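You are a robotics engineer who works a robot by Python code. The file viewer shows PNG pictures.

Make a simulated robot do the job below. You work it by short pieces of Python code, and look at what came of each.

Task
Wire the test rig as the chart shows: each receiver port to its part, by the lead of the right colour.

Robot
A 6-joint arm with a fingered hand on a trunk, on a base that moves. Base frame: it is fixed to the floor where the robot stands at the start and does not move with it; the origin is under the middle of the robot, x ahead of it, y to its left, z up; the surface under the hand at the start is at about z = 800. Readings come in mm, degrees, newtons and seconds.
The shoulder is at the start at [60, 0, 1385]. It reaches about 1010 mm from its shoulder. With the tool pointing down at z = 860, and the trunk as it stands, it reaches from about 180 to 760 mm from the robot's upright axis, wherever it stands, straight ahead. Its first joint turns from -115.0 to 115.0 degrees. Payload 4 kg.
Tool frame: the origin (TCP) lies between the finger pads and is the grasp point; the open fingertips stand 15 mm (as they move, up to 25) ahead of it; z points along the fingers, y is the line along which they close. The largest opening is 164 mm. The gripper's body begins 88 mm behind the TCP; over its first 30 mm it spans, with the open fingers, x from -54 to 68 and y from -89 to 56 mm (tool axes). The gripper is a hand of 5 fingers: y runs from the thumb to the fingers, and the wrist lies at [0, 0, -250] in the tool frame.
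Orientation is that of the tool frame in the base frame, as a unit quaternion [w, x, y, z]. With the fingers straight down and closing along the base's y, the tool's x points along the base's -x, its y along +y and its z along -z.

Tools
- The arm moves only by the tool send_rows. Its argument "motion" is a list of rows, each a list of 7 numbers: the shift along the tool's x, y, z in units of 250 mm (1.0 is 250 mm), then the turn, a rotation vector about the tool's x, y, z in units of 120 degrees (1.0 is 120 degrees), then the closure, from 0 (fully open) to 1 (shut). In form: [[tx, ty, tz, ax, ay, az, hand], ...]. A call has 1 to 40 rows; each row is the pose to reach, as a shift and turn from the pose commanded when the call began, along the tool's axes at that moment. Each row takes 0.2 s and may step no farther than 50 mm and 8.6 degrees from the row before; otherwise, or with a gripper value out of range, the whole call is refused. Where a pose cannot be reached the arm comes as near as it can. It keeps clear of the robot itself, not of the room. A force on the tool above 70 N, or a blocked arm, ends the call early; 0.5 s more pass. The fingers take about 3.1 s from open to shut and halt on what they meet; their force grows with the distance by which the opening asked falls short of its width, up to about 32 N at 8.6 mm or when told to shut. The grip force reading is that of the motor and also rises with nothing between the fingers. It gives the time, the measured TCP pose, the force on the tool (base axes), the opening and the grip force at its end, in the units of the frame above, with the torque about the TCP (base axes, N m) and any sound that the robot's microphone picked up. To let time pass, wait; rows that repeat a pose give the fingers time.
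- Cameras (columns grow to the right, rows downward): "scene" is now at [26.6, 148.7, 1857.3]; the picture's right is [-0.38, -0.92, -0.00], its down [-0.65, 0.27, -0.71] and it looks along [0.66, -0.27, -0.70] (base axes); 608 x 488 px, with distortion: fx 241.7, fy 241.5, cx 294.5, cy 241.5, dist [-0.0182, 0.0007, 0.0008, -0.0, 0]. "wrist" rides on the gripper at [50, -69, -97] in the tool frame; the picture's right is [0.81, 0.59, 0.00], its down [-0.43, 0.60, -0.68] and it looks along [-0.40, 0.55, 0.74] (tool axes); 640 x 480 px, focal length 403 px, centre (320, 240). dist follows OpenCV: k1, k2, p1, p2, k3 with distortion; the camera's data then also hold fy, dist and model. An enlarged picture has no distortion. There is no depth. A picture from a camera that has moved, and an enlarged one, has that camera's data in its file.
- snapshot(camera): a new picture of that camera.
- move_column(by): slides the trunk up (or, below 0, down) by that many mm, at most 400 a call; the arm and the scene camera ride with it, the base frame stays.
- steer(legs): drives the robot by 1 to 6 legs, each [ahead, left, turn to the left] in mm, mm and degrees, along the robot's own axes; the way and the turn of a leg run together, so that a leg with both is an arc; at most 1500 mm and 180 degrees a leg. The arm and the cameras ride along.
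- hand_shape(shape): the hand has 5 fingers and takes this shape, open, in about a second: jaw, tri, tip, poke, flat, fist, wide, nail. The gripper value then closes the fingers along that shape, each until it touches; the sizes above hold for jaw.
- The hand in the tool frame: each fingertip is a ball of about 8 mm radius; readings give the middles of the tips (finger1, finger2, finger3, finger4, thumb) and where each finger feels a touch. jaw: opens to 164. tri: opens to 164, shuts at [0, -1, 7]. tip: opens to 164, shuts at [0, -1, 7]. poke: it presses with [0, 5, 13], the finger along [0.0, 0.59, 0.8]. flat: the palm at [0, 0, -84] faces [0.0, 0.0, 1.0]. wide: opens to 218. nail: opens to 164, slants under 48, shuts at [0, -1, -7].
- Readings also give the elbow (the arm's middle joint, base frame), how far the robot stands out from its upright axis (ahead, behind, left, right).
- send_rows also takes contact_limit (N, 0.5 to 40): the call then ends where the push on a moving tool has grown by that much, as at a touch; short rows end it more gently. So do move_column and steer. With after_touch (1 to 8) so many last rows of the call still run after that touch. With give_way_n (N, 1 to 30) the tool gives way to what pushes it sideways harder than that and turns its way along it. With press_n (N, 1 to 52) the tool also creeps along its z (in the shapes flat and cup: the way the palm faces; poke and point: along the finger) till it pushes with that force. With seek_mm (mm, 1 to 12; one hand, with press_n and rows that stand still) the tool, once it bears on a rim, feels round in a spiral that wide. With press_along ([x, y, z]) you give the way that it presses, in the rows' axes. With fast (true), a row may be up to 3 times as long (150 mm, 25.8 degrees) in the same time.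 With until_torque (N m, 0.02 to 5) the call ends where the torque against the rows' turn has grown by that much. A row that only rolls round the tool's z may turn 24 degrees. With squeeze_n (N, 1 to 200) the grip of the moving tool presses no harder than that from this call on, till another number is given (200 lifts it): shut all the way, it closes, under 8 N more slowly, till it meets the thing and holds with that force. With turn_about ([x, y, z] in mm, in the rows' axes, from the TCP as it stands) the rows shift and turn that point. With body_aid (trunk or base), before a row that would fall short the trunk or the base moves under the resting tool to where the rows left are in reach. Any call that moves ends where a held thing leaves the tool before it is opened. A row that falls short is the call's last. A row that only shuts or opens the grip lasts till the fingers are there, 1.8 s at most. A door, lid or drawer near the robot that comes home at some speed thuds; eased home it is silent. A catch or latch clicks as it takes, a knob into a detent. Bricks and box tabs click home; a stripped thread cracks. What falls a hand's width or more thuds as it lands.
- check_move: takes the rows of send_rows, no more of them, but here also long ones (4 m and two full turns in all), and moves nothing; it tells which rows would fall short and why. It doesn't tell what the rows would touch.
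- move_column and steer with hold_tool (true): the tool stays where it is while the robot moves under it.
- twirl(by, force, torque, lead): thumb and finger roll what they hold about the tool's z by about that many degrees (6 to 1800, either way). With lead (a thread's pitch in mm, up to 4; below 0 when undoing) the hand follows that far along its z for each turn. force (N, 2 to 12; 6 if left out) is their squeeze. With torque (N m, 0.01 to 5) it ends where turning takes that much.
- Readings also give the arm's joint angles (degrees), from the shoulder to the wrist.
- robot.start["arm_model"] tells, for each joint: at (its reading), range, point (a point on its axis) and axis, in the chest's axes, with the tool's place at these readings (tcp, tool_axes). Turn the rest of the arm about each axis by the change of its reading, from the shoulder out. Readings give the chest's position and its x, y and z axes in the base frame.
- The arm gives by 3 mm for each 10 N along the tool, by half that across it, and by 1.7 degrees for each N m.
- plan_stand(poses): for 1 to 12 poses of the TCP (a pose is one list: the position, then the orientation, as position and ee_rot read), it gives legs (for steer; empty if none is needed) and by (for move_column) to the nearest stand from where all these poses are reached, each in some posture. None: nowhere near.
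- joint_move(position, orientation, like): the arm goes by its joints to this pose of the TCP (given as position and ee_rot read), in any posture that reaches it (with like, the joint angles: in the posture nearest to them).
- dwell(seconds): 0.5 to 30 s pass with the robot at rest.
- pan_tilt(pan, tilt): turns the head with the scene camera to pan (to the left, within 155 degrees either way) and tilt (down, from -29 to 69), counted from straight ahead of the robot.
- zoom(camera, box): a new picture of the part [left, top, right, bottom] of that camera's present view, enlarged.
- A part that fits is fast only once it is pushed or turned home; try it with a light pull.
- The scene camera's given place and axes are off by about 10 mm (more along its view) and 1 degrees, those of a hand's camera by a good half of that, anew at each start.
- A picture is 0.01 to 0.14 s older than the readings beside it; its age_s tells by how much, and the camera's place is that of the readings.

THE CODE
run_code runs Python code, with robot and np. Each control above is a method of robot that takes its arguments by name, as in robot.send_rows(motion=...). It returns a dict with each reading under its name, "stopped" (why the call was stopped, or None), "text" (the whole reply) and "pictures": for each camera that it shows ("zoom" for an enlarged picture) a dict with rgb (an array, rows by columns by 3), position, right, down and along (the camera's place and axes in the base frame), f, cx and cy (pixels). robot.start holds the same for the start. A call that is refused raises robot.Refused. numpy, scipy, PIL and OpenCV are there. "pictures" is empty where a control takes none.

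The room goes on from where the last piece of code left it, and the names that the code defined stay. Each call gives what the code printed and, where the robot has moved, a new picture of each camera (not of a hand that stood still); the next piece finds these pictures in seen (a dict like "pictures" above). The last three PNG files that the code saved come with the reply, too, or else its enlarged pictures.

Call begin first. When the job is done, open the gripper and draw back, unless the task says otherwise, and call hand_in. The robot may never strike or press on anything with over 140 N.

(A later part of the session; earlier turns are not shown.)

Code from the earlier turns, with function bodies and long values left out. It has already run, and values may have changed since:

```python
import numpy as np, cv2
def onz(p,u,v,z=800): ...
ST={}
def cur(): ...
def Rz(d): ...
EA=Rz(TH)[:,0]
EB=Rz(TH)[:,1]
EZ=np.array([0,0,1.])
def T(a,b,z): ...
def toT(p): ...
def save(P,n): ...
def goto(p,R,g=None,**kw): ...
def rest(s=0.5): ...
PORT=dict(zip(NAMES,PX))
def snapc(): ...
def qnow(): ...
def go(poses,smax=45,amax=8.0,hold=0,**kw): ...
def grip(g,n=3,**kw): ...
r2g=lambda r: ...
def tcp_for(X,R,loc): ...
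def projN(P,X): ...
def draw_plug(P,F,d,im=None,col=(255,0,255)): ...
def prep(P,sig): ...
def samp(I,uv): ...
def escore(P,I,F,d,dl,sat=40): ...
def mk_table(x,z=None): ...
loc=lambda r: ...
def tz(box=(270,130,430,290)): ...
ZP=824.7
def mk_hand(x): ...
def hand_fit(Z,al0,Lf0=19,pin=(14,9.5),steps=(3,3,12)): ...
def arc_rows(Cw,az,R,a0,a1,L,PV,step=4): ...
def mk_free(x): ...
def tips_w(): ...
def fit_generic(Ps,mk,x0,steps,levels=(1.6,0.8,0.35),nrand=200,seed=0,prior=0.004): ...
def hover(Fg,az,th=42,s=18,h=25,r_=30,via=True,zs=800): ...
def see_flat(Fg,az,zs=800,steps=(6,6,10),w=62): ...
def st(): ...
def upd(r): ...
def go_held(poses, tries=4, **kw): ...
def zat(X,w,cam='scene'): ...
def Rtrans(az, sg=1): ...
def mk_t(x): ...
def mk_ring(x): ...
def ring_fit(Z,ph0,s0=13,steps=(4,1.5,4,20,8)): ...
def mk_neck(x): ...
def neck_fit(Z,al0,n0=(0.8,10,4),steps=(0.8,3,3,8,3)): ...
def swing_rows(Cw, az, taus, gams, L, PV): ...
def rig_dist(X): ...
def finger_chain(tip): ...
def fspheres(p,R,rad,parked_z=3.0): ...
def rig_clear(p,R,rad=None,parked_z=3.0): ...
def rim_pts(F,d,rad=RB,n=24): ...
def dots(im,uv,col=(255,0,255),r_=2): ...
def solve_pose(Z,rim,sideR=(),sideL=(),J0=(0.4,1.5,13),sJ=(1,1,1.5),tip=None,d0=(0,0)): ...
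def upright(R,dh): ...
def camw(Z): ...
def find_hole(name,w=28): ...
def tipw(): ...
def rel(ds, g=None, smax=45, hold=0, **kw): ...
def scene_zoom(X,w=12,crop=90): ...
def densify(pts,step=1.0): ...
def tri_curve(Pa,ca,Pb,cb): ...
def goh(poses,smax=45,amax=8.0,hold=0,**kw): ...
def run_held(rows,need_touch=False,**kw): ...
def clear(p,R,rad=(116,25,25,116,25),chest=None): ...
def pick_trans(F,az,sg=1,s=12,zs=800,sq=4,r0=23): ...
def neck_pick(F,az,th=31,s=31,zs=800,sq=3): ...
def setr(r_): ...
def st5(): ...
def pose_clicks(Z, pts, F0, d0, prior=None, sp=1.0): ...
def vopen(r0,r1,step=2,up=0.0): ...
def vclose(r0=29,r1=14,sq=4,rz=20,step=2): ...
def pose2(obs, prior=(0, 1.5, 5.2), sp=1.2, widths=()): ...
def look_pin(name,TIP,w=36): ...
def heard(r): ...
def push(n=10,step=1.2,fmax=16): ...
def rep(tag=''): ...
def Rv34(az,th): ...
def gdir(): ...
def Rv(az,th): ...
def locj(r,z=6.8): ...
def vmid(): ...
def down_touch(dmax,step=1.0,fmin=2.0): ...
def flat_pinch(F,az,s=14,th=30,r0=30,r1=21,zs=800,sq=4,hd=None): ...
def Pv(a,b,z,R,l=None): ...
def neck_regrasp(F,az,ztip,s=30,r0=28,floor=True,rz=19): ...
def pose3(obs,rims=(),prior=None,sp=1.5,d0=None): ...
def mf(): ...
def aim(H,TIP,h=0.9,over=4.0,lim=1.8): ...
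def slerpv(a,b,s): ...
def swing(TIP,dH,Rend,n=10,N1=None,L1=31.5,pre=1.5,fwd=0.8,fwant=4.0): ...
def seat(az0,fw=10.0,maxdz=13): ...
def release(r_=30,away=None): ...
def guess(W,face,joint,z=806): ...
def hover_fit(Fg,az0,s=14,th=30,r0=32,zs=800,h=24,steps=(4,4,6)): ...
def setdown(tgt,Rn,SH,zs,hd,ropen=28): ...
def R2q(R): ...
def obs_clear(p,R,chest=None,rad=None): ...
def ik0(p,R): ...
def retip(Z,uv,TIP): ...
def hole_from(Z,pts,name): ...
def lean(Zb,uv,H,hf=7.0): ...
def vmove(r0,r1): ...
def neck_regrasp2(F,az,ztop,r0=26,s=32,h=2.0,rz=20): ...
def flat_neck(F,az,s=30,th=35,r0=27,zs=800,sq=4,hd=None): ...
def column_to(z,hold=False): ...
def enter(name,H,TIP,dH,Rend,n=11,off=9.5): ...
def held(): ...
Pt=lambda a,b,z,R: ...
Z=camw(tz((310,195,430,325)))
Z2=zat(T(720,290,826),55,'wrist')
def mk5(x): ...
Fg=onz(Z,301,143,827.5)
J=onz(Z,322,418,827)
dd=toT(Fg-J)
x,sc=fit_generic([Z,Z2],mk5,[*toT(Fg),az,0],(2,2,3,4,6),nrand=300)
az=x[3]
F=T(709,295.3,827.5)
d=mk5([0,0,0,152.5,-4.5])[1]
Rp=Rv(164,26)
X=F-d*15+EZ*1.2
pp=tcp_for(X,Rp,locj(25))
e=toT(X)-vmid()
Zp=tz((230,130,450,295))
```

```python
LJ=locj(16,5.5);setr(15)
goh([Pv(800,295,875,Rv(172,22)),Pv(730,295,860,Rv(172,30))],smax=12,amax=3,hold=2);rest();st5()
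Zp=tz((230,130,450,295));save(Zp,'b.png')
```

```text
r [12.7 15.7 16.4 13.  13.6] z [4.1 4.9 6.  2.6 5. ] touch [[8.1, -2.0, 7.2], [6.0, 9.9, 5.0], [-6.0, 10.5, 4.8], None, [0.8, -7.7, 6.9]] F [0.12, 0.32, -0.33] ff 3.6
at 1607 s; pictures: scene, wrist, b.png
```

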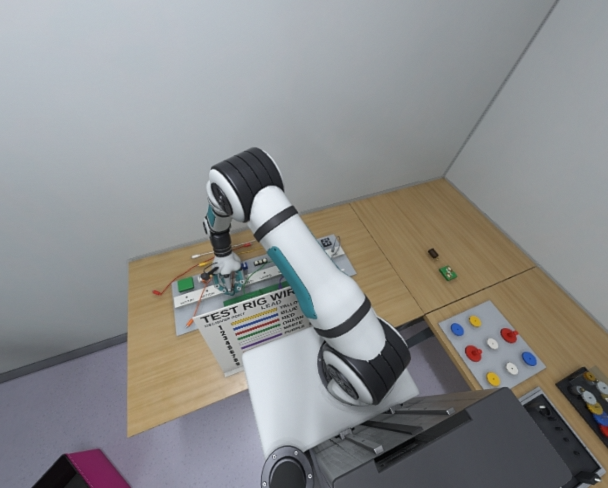

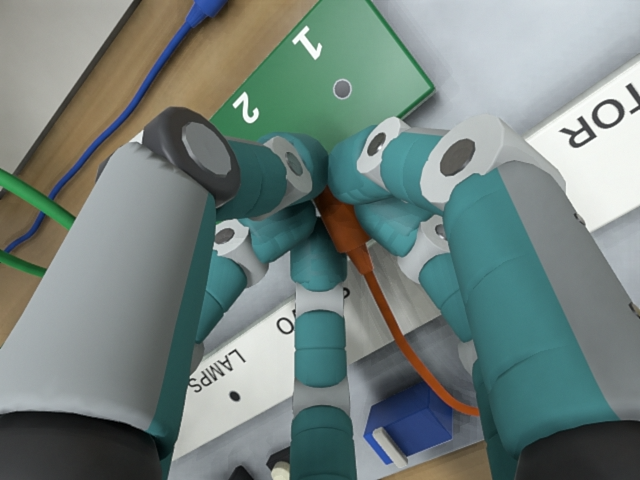

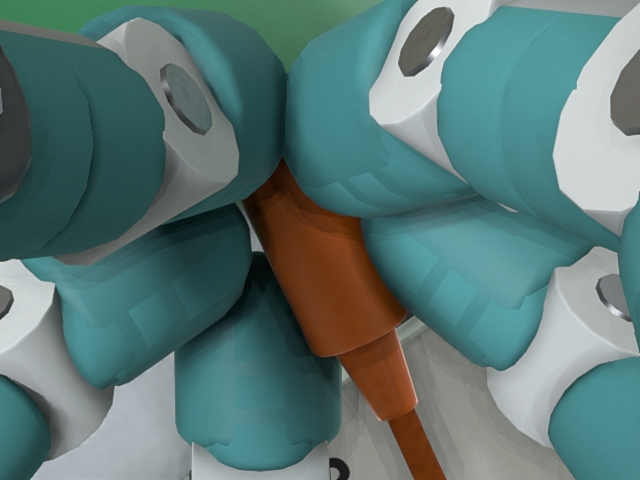

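```python
Fh,dh,e=pose_clicks(Zp,[(-24,(361,332)),(-34,(399,409))],[0,0,12],-gdir()*0.87+[0,0,.5],prior=[0,11,5.2],sp=0.7);SH=Fh-24*dh;print(Fh,dh,e,SH)
Rn=Rv(172,30);print(toT(Rn@dh))
F,az,sc=setdown(T(709.5,295,ZP+6),Rn,SH,ZP,170,28)
```

```text
[ 0.12 -1.5  15.41] [ 0.01 -0.77  0.63] 0.04491113050153921 [-0.16 17.06  0.2 ]
[-0.98  0.15 -0.16]
down 1.0 [702.84 296.71 831.34]
r [12.7 15.4 15.8 13.  13.6] z [4.1 5.2 4.6 2.6 5. ] touch [[9.6, 0.1, 5.5], [6.9, 9.9, 6.4], [-8.0, 10.8, 7.9], None, [0.2, -7.7, 7.0]] F [-0.3, 1.8, 4.2] ff 4.1
None
r [28.3 30.  29.  28.2 27.9] z [6.9 6.8 7.7 5.7 5.6] touch [None, [11.8, 26.3, 16.2], [-11.7, 24.6, 16.2], None, None] F [0.13, -0.17, 3.43] ff 0.2
fit [692.15 296.71 830.7 ] 167.8 0.19 [705.32 294.92 831.99]
at 1613 s; pictures: scene, wrist, a.png
```

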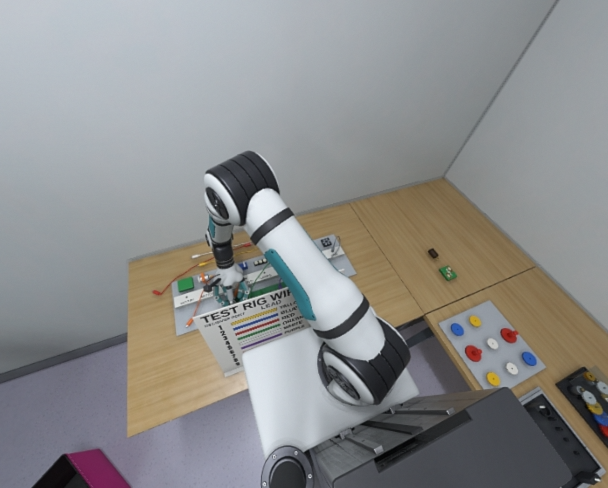

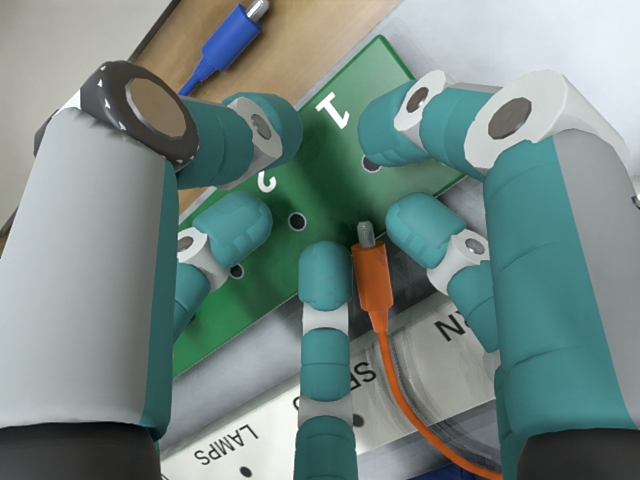

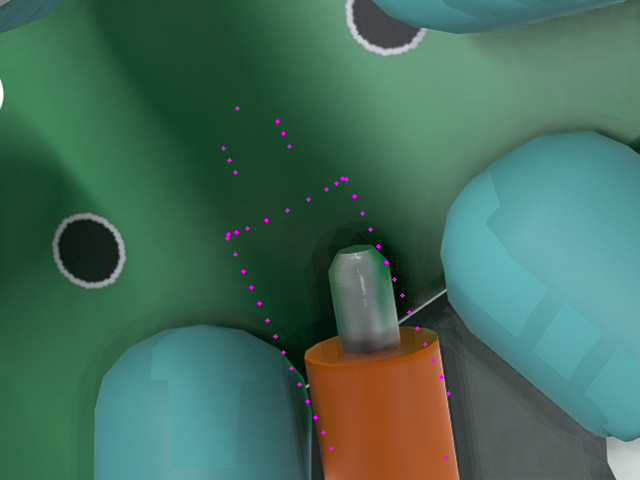

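```python
rel([EZ*40],smax=10,hold=1)
go([(T(720,400,1000),Rv(190,10),r2g(70))],hold=2);setr(70);rest()
W=snapc();save(W,'a.png')
S=zat(T(770,340,830),40,'scene');save(S,'b.png')
```

```text
at 1617 s; pictures: scene, wrist, a.png, b.png
```

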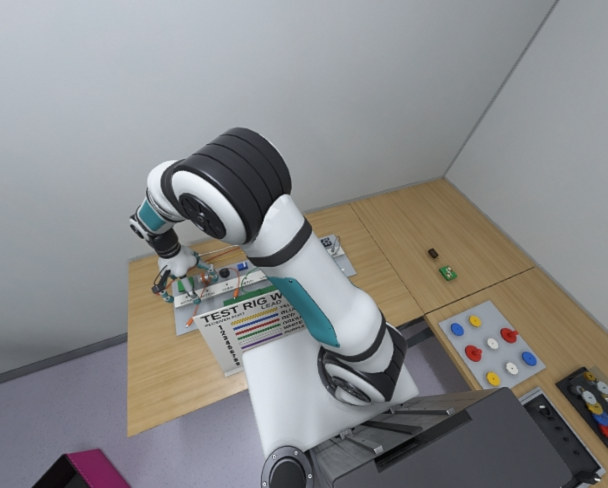

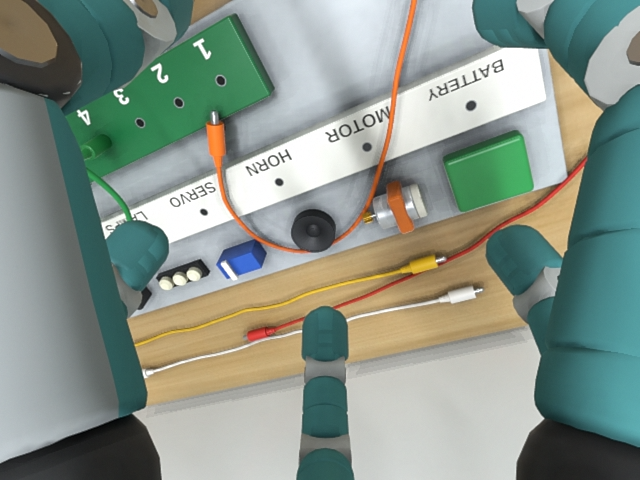

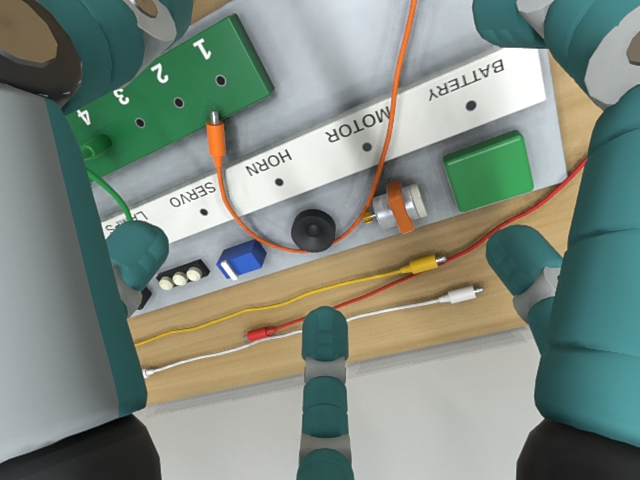

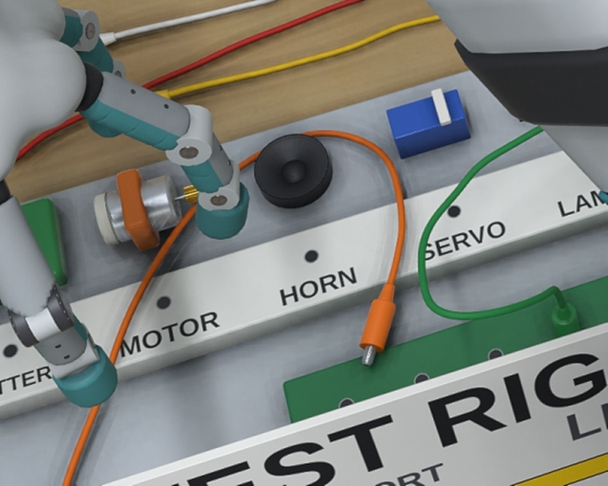

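```python
Rp=Rv(164,26);setr(25);X=T(722,288,829.9);pp=tcp_for(X,Rp,locj(25))
go([(pp+[0,0,70]+EB*30,Rp,r2g(25)),(pp+[0,0,20]+EB*6,Rp,None)],hold=2);rest()
Z=camw(tz((290,175,410,305)));save(Z,'a.png')
```

```text
at 1620 s; pictures: scene, wrist, a.png
```

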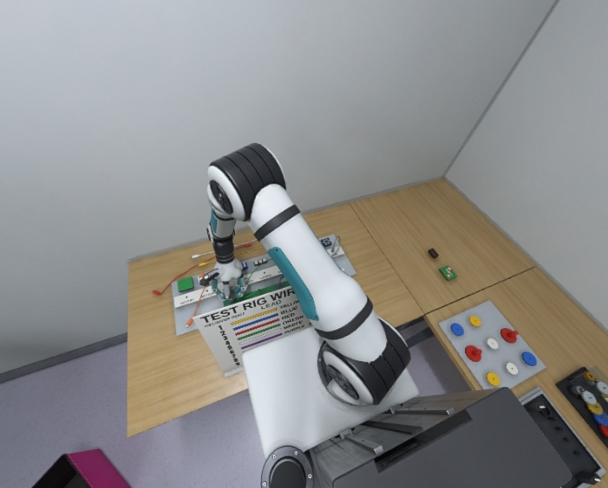

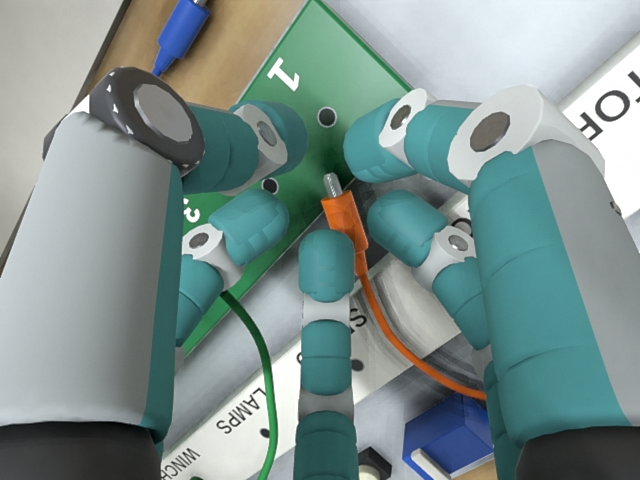

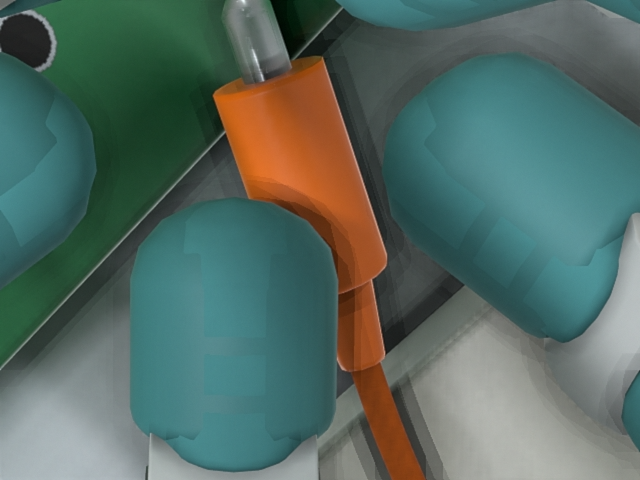

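```python
F=onz(Z,269,77,827.5);J=onz(Z,362,362,830);d=(F-J)/np.linalg.norm(F-J);print(toT(F),toT(J),np.linalg.norm(F-J))
X=F-d*15+EZ*1.2;pp=tcp_for(X,Rp,locj(25));print(toT(X),rig_clear(pp,Rp))
goto(pp+[0,0,8],Rp);print(vmid())
e=toT(X)-vmid();rel([EA*e[0]+EB*e[1]+EZ*e[2]*0.5,EA*e[0]+EB*e[1]+EZ*e[2]],smax=2,hold=2);print(vmid());st5()
vclose(25,21,4,21,2.0)
rel([EZ*5,EZ*22],smax=5,hold=2);st5();print(held())
LJ=locj(16,5.5);setr(15)
goh([Pv(790,305,900,Rv(172,20)),Pv(790,310,990,Rv(175,20))],smax=12,amax=3,hold=2);rest();st5()
S=zat(T(770,340,850),40,'scene');save(S,'b.png')
```

```text
[708.23 294.58 827.5 ] [737.98 278.54 830.  ] 33.88664237472301
[721.4  287.48 829.81] [ 9.63  2.2   1.87  9.63 17.2 ]
[720.84 286.06 837.69]
[720.77 288.81 830.99]
r [24.8 24.3 24.9 24.7 25. ] z [5.9 6.5 8.1 5.8 7.3] touch None F [0.04, -0.12, -0.13] ff 0.0
None
r [15.7 18.1 18.7 15.5 16.6] z [3.9 4.8 4.8 3.6 3.9] touch [None, [6.4, 12.3, 5.0], [-6.8, 13.9, 5.5], None, None] F [0.0, -0.7, -0.3] ff 3.4
r [15.7 16.8 18.5 15.2 16.6] z [3.9 4.9 4.6 4.3 3.9] touch [None, [5.9, 12.1, 5.1], [-6.6, 14.4, 5.8], None, None] F [0.14, 0.19, -0.14] ff 4.2
True
r [14.7 15.8 16.7 15.2 15.3] z [3.9 4.7 4.6 4.3 3.7] touch [None, [6.3, 11.3, 5.3], [-6.4, 13.6, 5.7], None, None] F [-0.03, -0.14, 0.11] ff 4.1
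at 1635 s; pictures: scene, wrist, b.png
```

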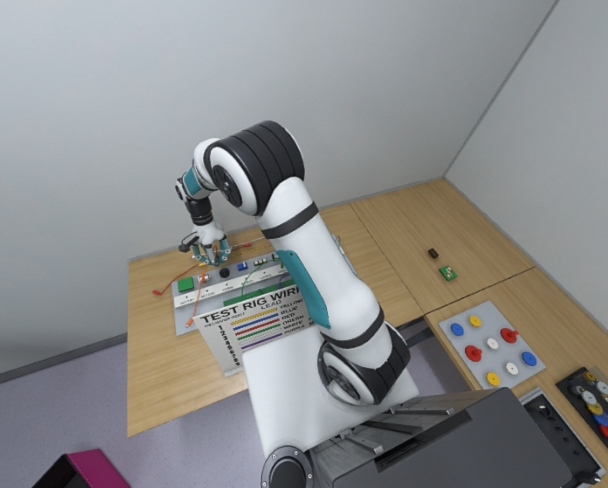

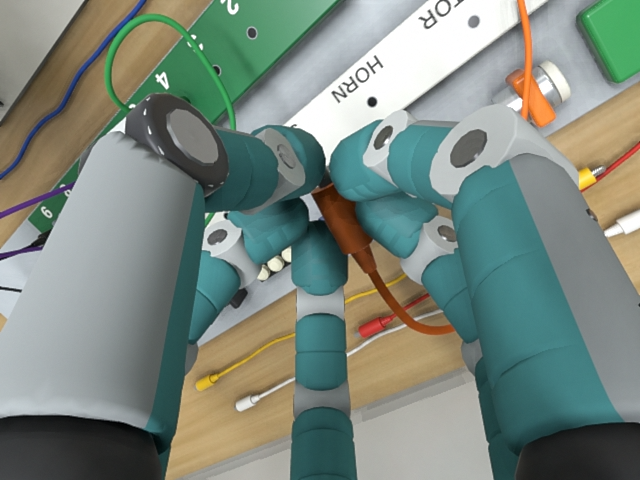

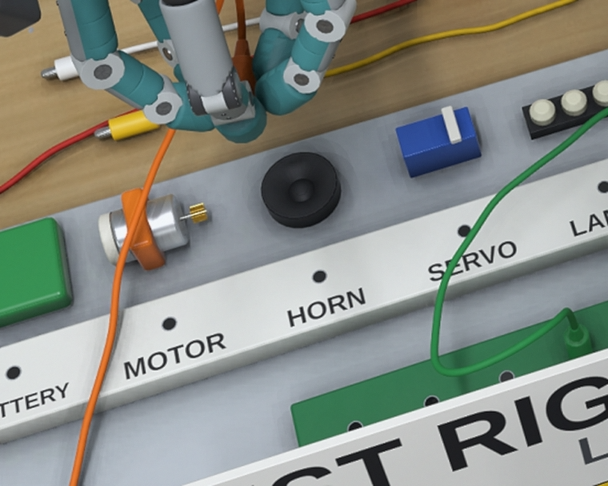

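```python
goh([Pv(700,305,960,Rv(175,28)),Pv(695,300,880,Rv(175,30)),Pv(708,297,855,Rv(175,30))],smax=12,amax=3,hold=2);rest();st5()
Zp=tz((230,130,450,295));save(Zp,'a.png')
S=zat(T(770,340,850),40,'scene');save(S,'b.png')
```

```text
r [14.7 15.8 16.7 15.2 15.3] z [3.9 4.7 4.6 4.3 3.7] touch [None, [6.1, 10.8, 5.5], [-5.9, 12.9, 4.6], None, None] F [-0.07, -0.26, 0.22] ff 3.8
at 1642 s; pictures: scene, wrist, a.png, b.png
```

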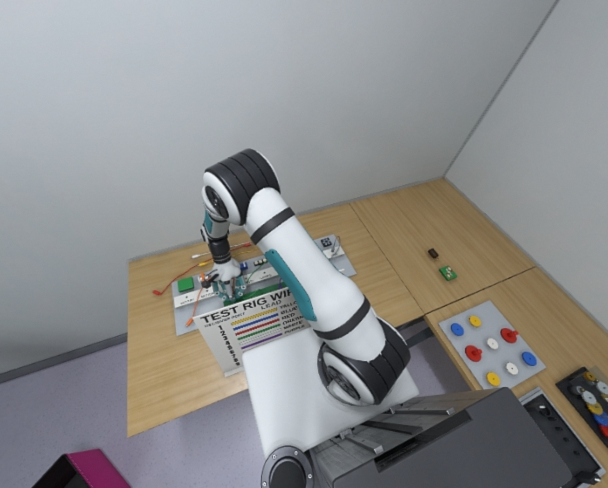

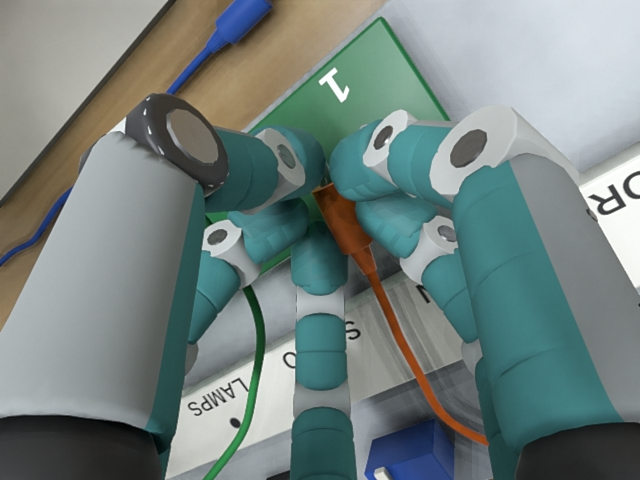

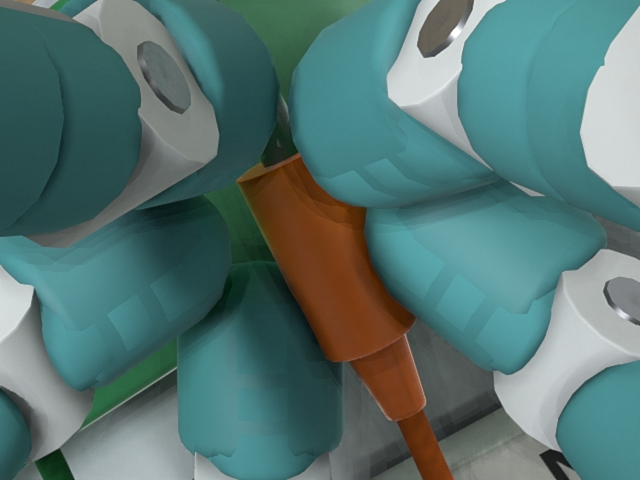

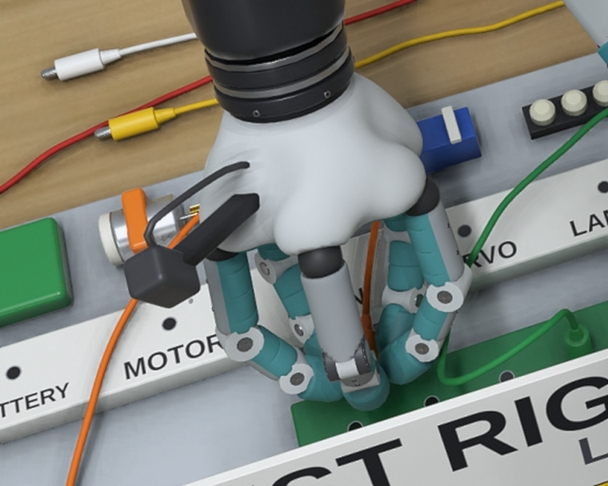

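```python
Fh,dh,e=pose_clicks(Zp,[(0,(272,167)),(-24,(373,338)),(-34,(406,412))],[0,0,12],-gdir()*0.87+[0,0,.5],prior=[0,12,5.2],sp=0.7);SH=Fh-24*dh;print(Fh,dh,e,SH)
Rn=Rv(175,30);print(toT(Rn@dh))
F,az,sc=setdown(T(709.5,296,ZP+6),Rn,SH,ZP,172,28)
```

```text
[ 0.64 -1.86 11.08] [ 0.06 -0.92  0.39] 0.8026887739168247 [-0.78 20.15  1.62]
[-0.98  0.15  0.12]
down 5.0 [700.31 296.69 832.65]
r [14.7 15.8 16.7 15.2 15.3] z [3.9 4.7 4.6 4.3 3.7] touch [None, [6.6, 11.9, 5.4], [-7.5, 13.9, 6.2], None, None] F [0.4, 0.9, 2.1] ff 4.3
None
r [28.2 29.8 28.  28.  27.7] z [6.5 6.7 6.1 6.9 6. ] touch [None, [12.2, 26.1, 16.3], None, None, None] F [0.02, -0.16, 1.22] ff 0.1
fit [686.7  303.73 830.7 ] 149.2 0.46 [699.32 297.49 832.91]
at 1652 s; pictures: scene, wrist, a.png
```

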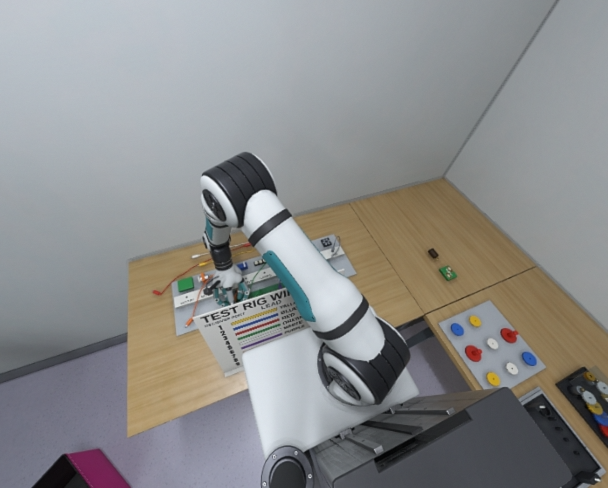

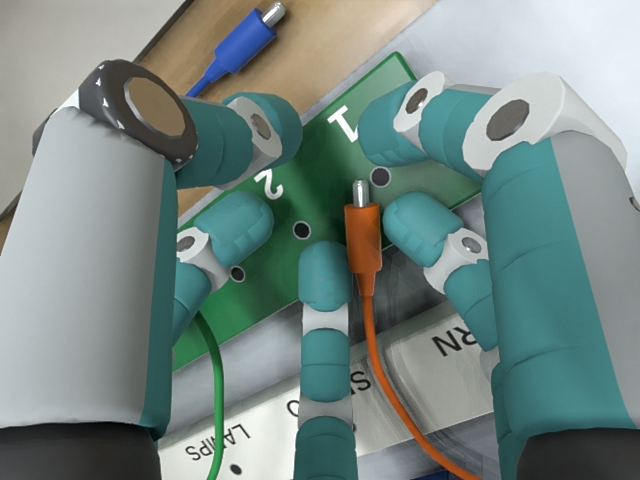

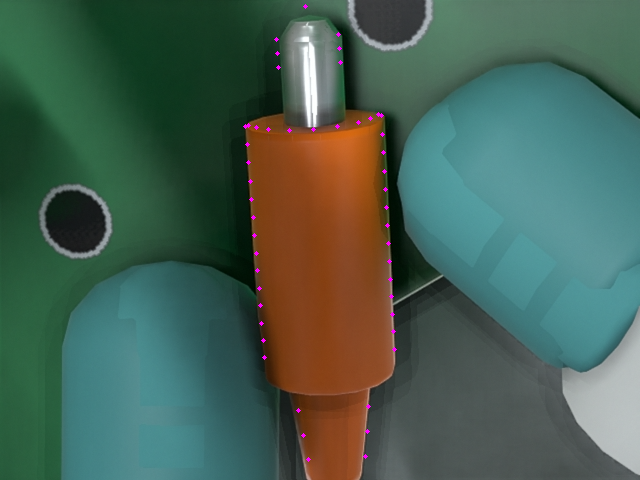

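```python
rel([EZ*3],hold=1)
p,R=cur();Rn=Rv(178,30);m=vmid();go([(tcp_for(T(*m)+EZ*1,Rn,locj(28)),Rn,None)],hold=2);rest()
F,az,sc,im=see_flat(F,az,zs=ZP,steps=(3,3,6),w=80);print(toT(F),az,sc);save(im,'c.png')
X=toT(F-Rz(az)@EA*33.5);print(X)
```

```text
[687.29 304.31 830.7 ] 148.76019462063843 0.5231379135168497
[715.93 286.94 830.7 ]
at 1654 s; pictures: scene, wrist, c.png
```

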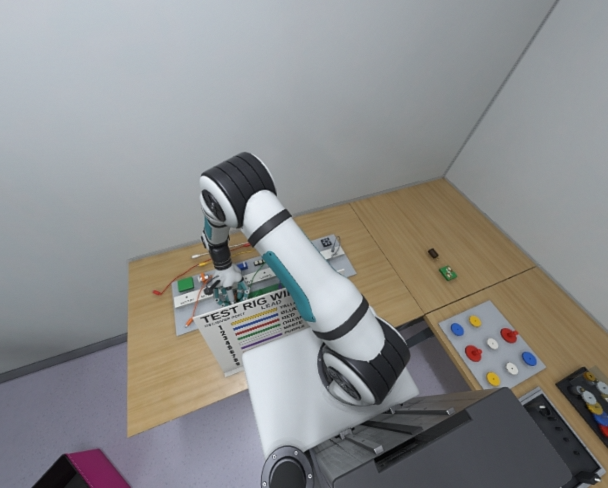

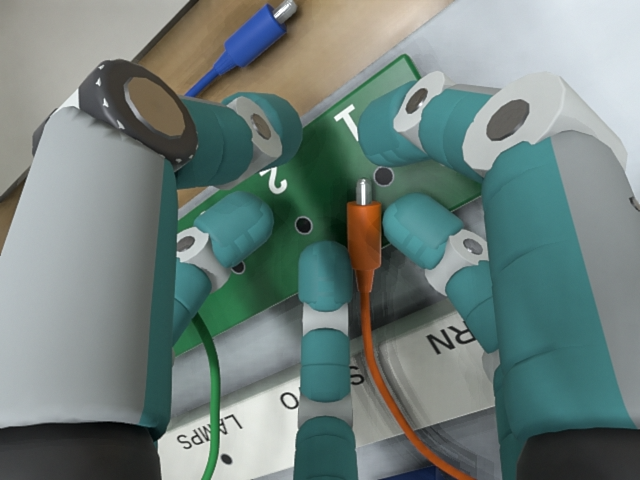

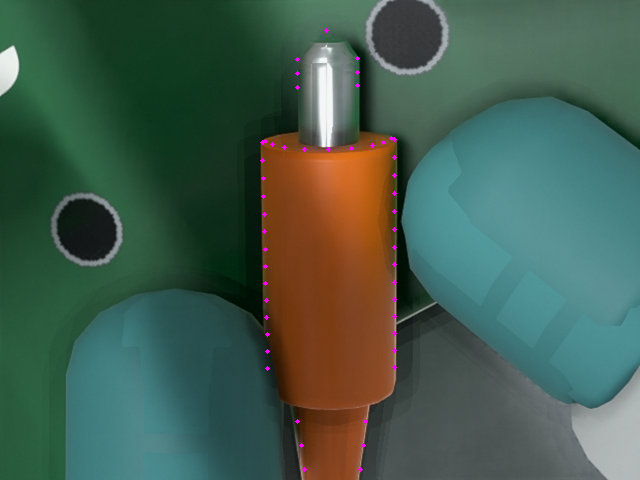

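```python
rel([EZ*3+(EA*(717.5-vmid()[0])+EB*(287-vmid()[1]))],smax=4,hold=1)
im=neck_regrasp(F,az,827.0,s=35.5,r0=28,floor=False,rz=19);save(im,'a.png')
Z=tz((220,100,440,290));save(Z,'b.png');print(vmid())
```

```text
at [717.17 286.34 827.13] want [717.64 285.9  830.7 ]
None
r [18.7 14.2 15.2  9.9 16. ] z [7.1 7.  8.5 6.2 5.5] touch [[10.8, -4.9, 10.5], [3.7, 7.3, 6.5], [-5.7, 6.9, 7.5], [-5.4, 1.1, 8.8], [4.2, -14.9, 14.0]] F [0.5, -0.8, 1.7] ff 0.6
[717.79 284.91 827.55]
at 1661 s; pictures: scene, wrist, a.png, b.png
```

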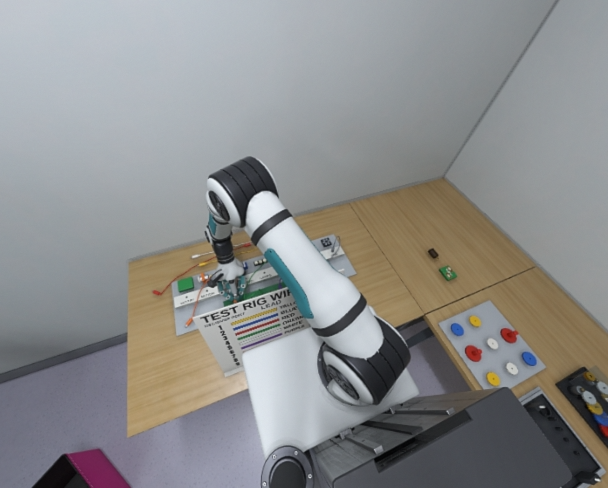

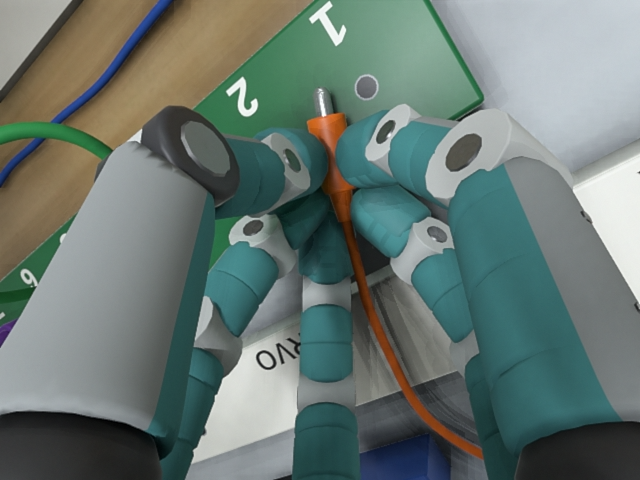

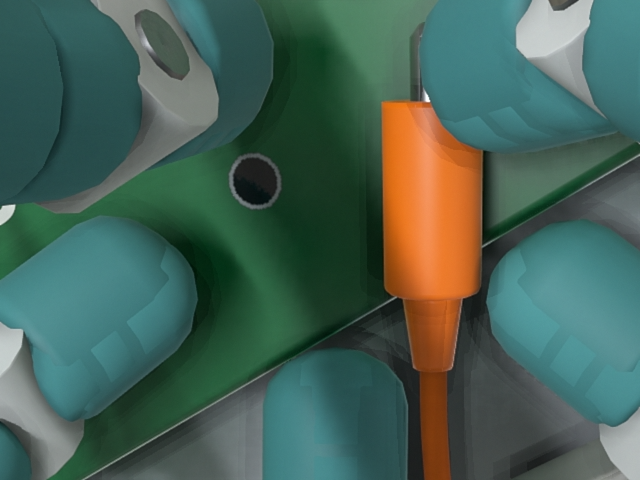

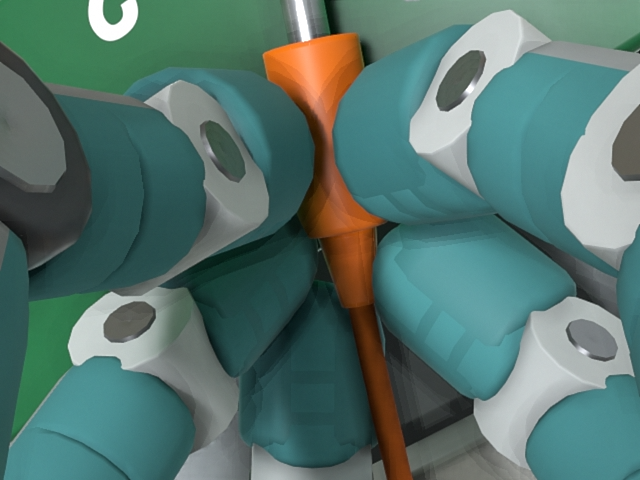

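```python
grip(1.0,n=4,squeeze_n=4);st5()
rel([EZ*4,EZ*10,EZ*25],smax=3,hold=2);rest();st5()
Z=tz((220,70,440,260));save(Z,'a.png')
```

```text
r [16.4 14.1 12.4  8.7 14.4] z [7.  7.4 6.5 6.5 5.4] touch [[11.0, -5.9, 11.9], [3.9, 6.9, 5.5], None, None, None] F [0.92, -0.07, 1.77] ff 2.8
r [16.1 13.4 12.6  8.7 13. ] z [6.5 7.2 6.8 6.5 5.8] touch [[9.4, -3.9, 9.7], [3.9, 7.4, 6.1], None, None, None] F [-0.28, 0.3, -0.09] ff 3.0
at 1664 s; pictures: scene, wrist, a.png
```

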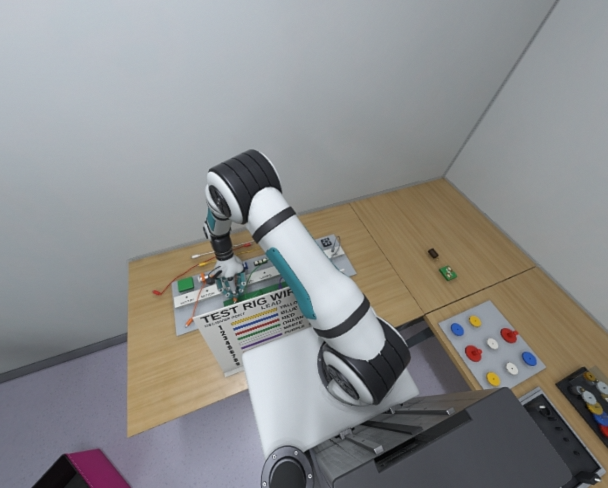

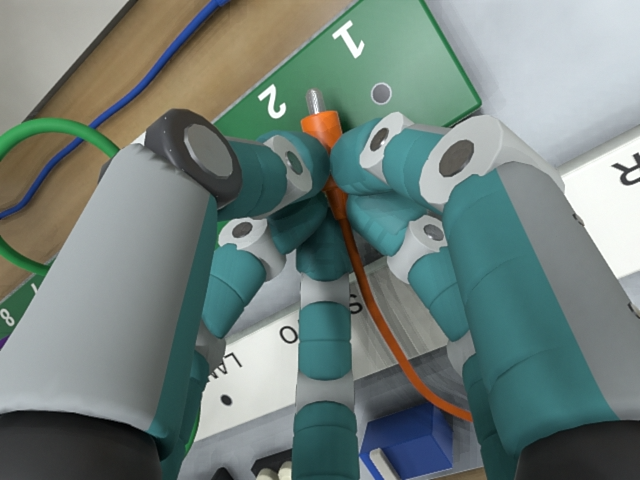

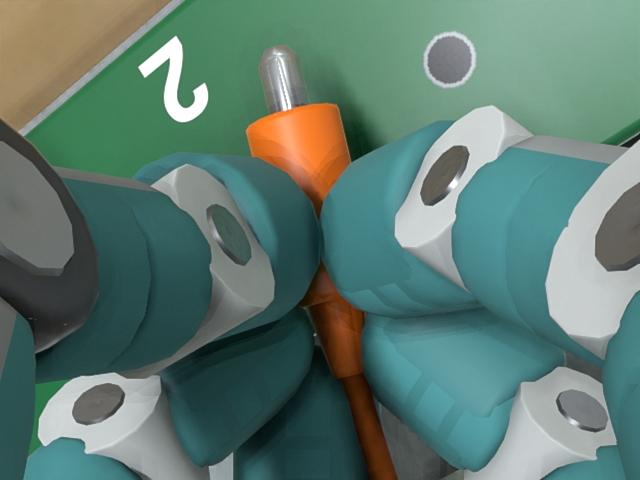

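```python
LJ=locj(8,5.5)
goh([Pv(750,295,900,Rv(190,20)),Pv(810,250,905,Rv(225,5)),Pv(795,190,895,Rv(245,-12))],smax=10,amax=3,hold=2);rest();st5()
Za=tz((270,70,370,145));Zb=tz((280,175,380,250));save(Za,'a.png');save(Zb,'b.png');print(ST['joint angles'])
S=zat(T(760,200,860),40,'scene');save(S,'c.png')
```

```text
r [14.7 13.3 12.6  8.7 13. ] z [5.7 6.3 6.8 6.5 5.8] touch [[9.0, -3.4, 10.0], [3.8, 6.4, 6.4], None, None, None] F [0.38, -0.04, -0.13] ff 2.7
[-8.3, 36.5, 0.0, 120.0, 30.6, 19.4, -85.1]
at 1672 s; pictures: scene, wrist, a.png, b.png, c.png
```

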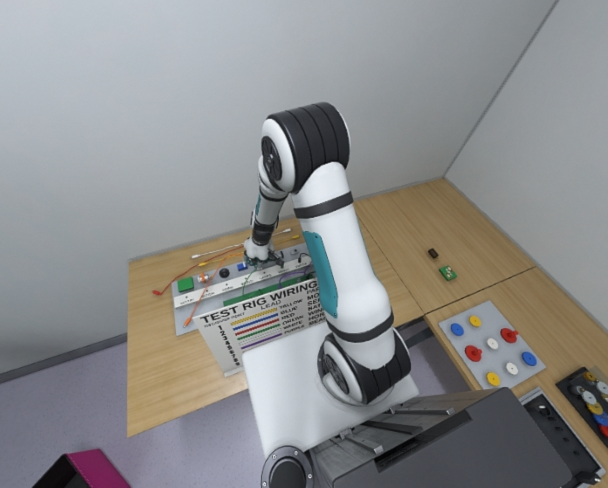

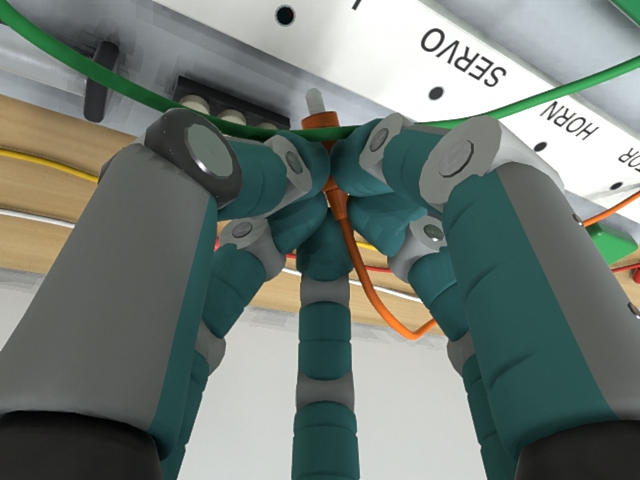

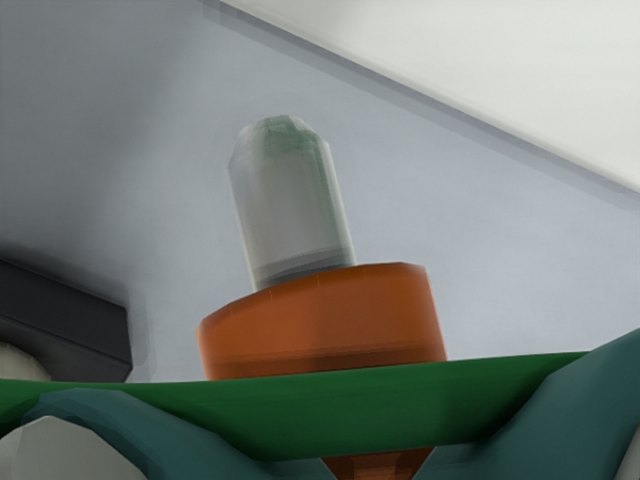

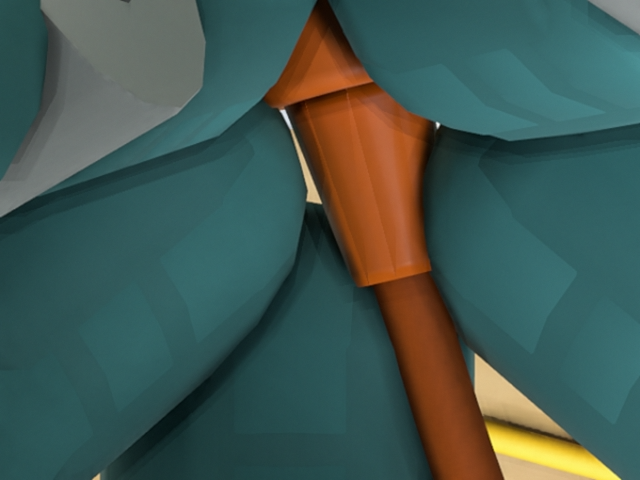

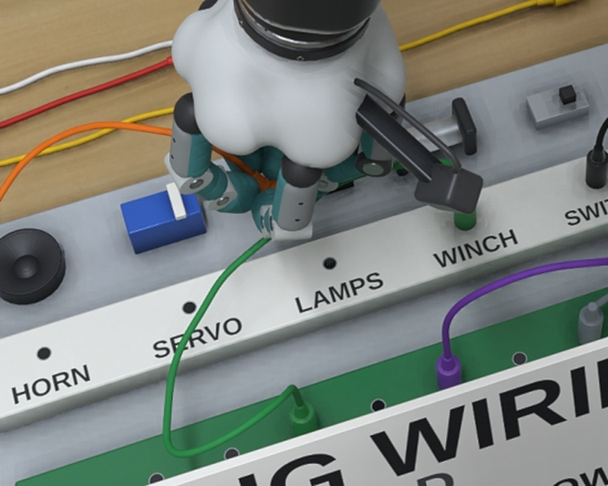

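```python
F,d=pose3([(Za,6.9,(280,166)),(Zb,-34,(394,274)),(Zb,-24,(350,75))],rims=[(Za,0,6.0,[(204,322),(256,294),(340,269),(405,262)])],prior=[1,5,6],sp=2)
TIP=F+6.9*d;dH=d
p,R=cur();print(toT(R@d),toT(p+R@TIP))
H=PORT['LAMPS'].copy()
t=H+EZ*10-(p+R@TIP);print(toT(t))
rel([t*[0.3,0.3,0]-EZ*18,t*[1,1,0]+EZ*(t[2]+6),t],smax=5,hold=2);rest();st5()
Z,W,H2=look_pin('LAMPS',TIP);print(toT(H2-H))
```

```text
F [  9.4  -16.98  26.33] d [ 0.26 -0.76  0.59] tilt 53.6 tip [ 11.21 -22.23  30.43] J [0.47 8.89 6.17] res 1.98
[-0.5  -0.46 -0.73] [774.67 173.31 864.  ]
[ -4.11 -11.01 -29.31]
r [14.7 13.3 12.6  8.7 13. ] z [5.7 6.3 6.8 6.5 5.8] touch [[9.3, -2.7, 10.1], [4.3, 7.0, 5.3], None, None, None] F [-0.05, 0.01, 0.01] ff 2.7
hole [-0.36  0.25] 0.56 tip px [321.81 311.88]
[-0.36  0.25  0.  ]
at 1678 s; pictures: scene, wrist, a.png
```

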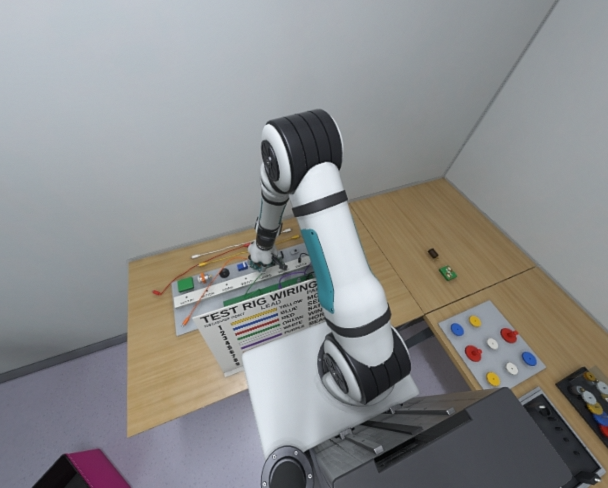

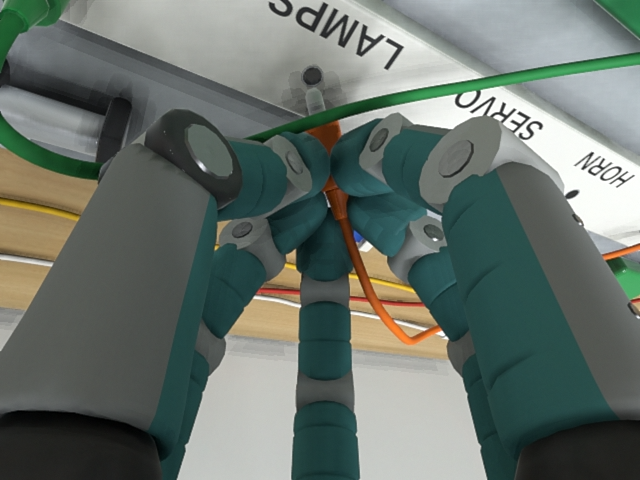

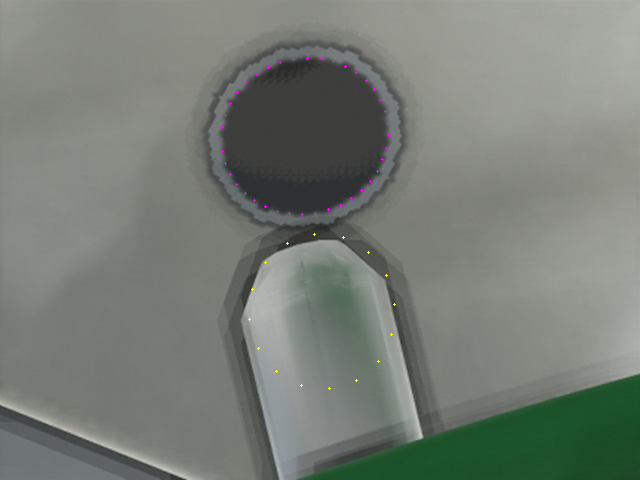

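```python
H=H2;TIP=retip(Z,(319,316),TIP)
Zh,Zb=enter('LAMPS',H,TIP,dH,Rv(245,-6),n=13,off=5)
```

```text
t [ -1.06  -0.06 -10.69] los 33.0
along 2.4 [-0.01  1.19  2.73]
hole [0.07 0.19] 0.41 tip px [319.  307.1]
L0 41.9 N0 [0.04 9.72 5.5 ]
1 [0.9 1.8 1.2] 0.8 [] 
2 [-0.5  1.   1.6] 1.5 [] stopped in row 2: the held thing left th
3 [1.3 0.6 2.2] 2.0 [] 
4 [0.6 2.6 3. ] 2.3 [] 
5 [1.9 1.8 3. ] 2.6 [] 
6 [2.3 1.3 4.6] 2.4 [] 
7 [2.2 1.7 3.4] 2.6 [] 
8 [1.2 1.  4. ] 2.6 [] 
9 [0.4 0.  3.6] 2.7 [] 
10 [ 1.3 -0.8  1.2] 3.5 [] 
11 [ 0.7 -0.2  3.4] 3.7 [] 
12 [-0.1  0.4  2.2] 4.2 [] 
13 [ 0.4 -0.1  3.3] 4.4 [] 
r [11.7 13.1 10.   6.1 13.4] z [5.1 6.2 5.3 6.8 4.6] touch [None, [6.3, 4.6, 6.4], [-2.3, 4.0, 5.9], None, None] F [0.3, -0.2, 3.3] ff 4.0
at 1697 s; pictures: scene, wrist, a.png, b.png, c.png
```

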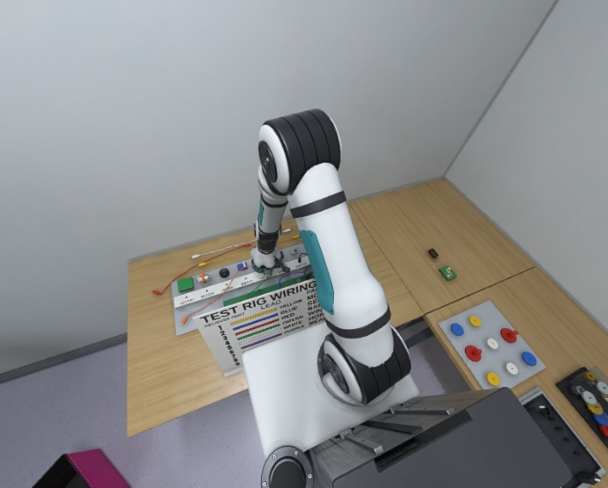

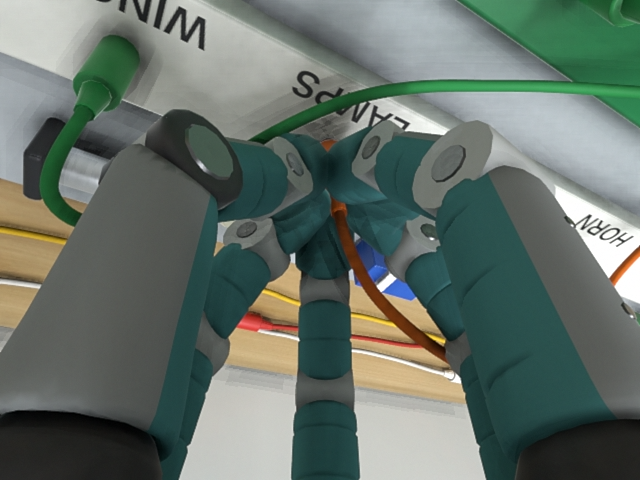

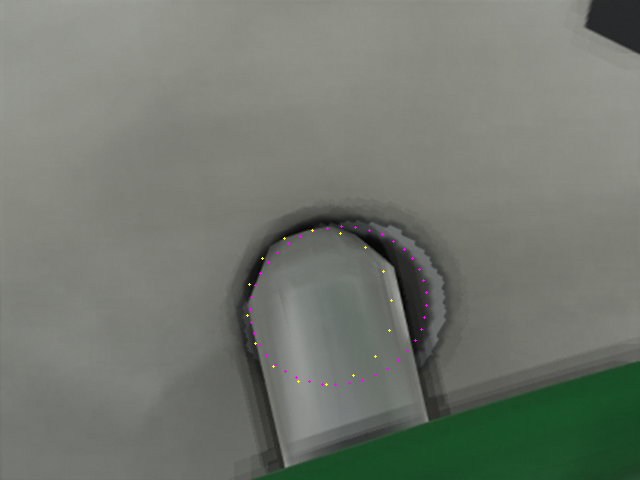

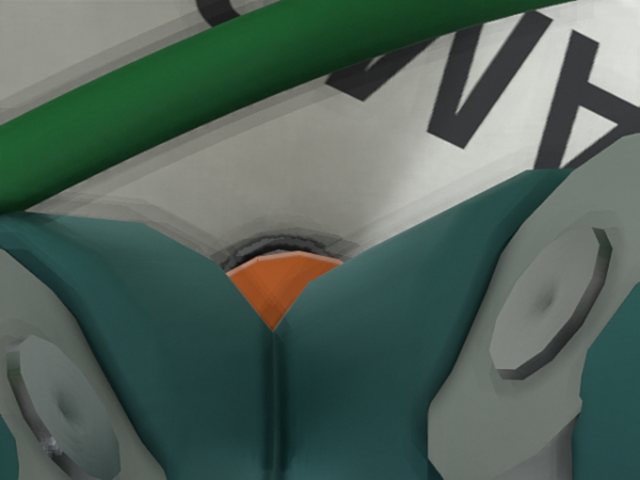

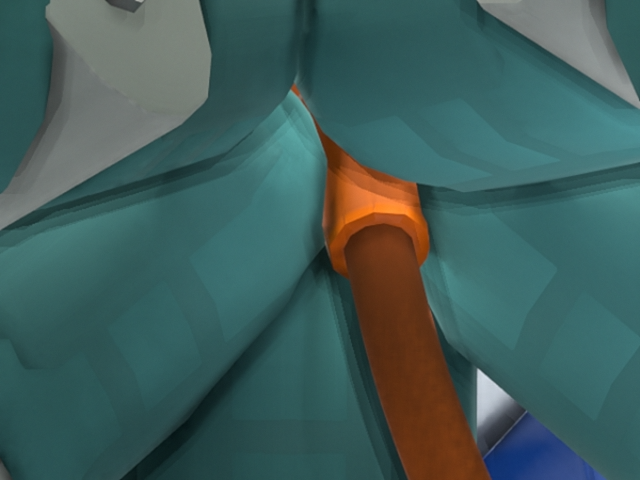

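```python
W=camw(Zh);print(projN(W,H))
Hh=onz(W,285,238+54,ZP);print(toT(Hh-H))
e=lean(Zb,(380,256),(Hh+H)/2);rel([-e*0.78-EZ],smax=2,hold=2)
ok=seat(245,fw=10,maxdz=18);st5()
Zh=tz((285,100,385,175));save(Zh,'a.png')
```

```text
[272.01 275.55]
[0.65 1.26 0.01]
joint off [-1.97 -0.27  0.  ] deg 2.7
(0, 0) 6.1 [ 1.5 -0.6  7.6] True
seated [ 2.3  0.7 10.5] [771.01 157.98 852.74]
r [11.7 13.1  9.2  6.7 13.4] z [5.1 6.2 4.8 5.2 4.6] touch [None, [5.6, 5.2, 6.9], [-3.0, 3.4, 5.3], [-2.3, -0.6, 7.9], None] F [2.4, -0.2, 10.5] ff 4.1
at 1704 s; pictures: scene, wrist, a.png
```

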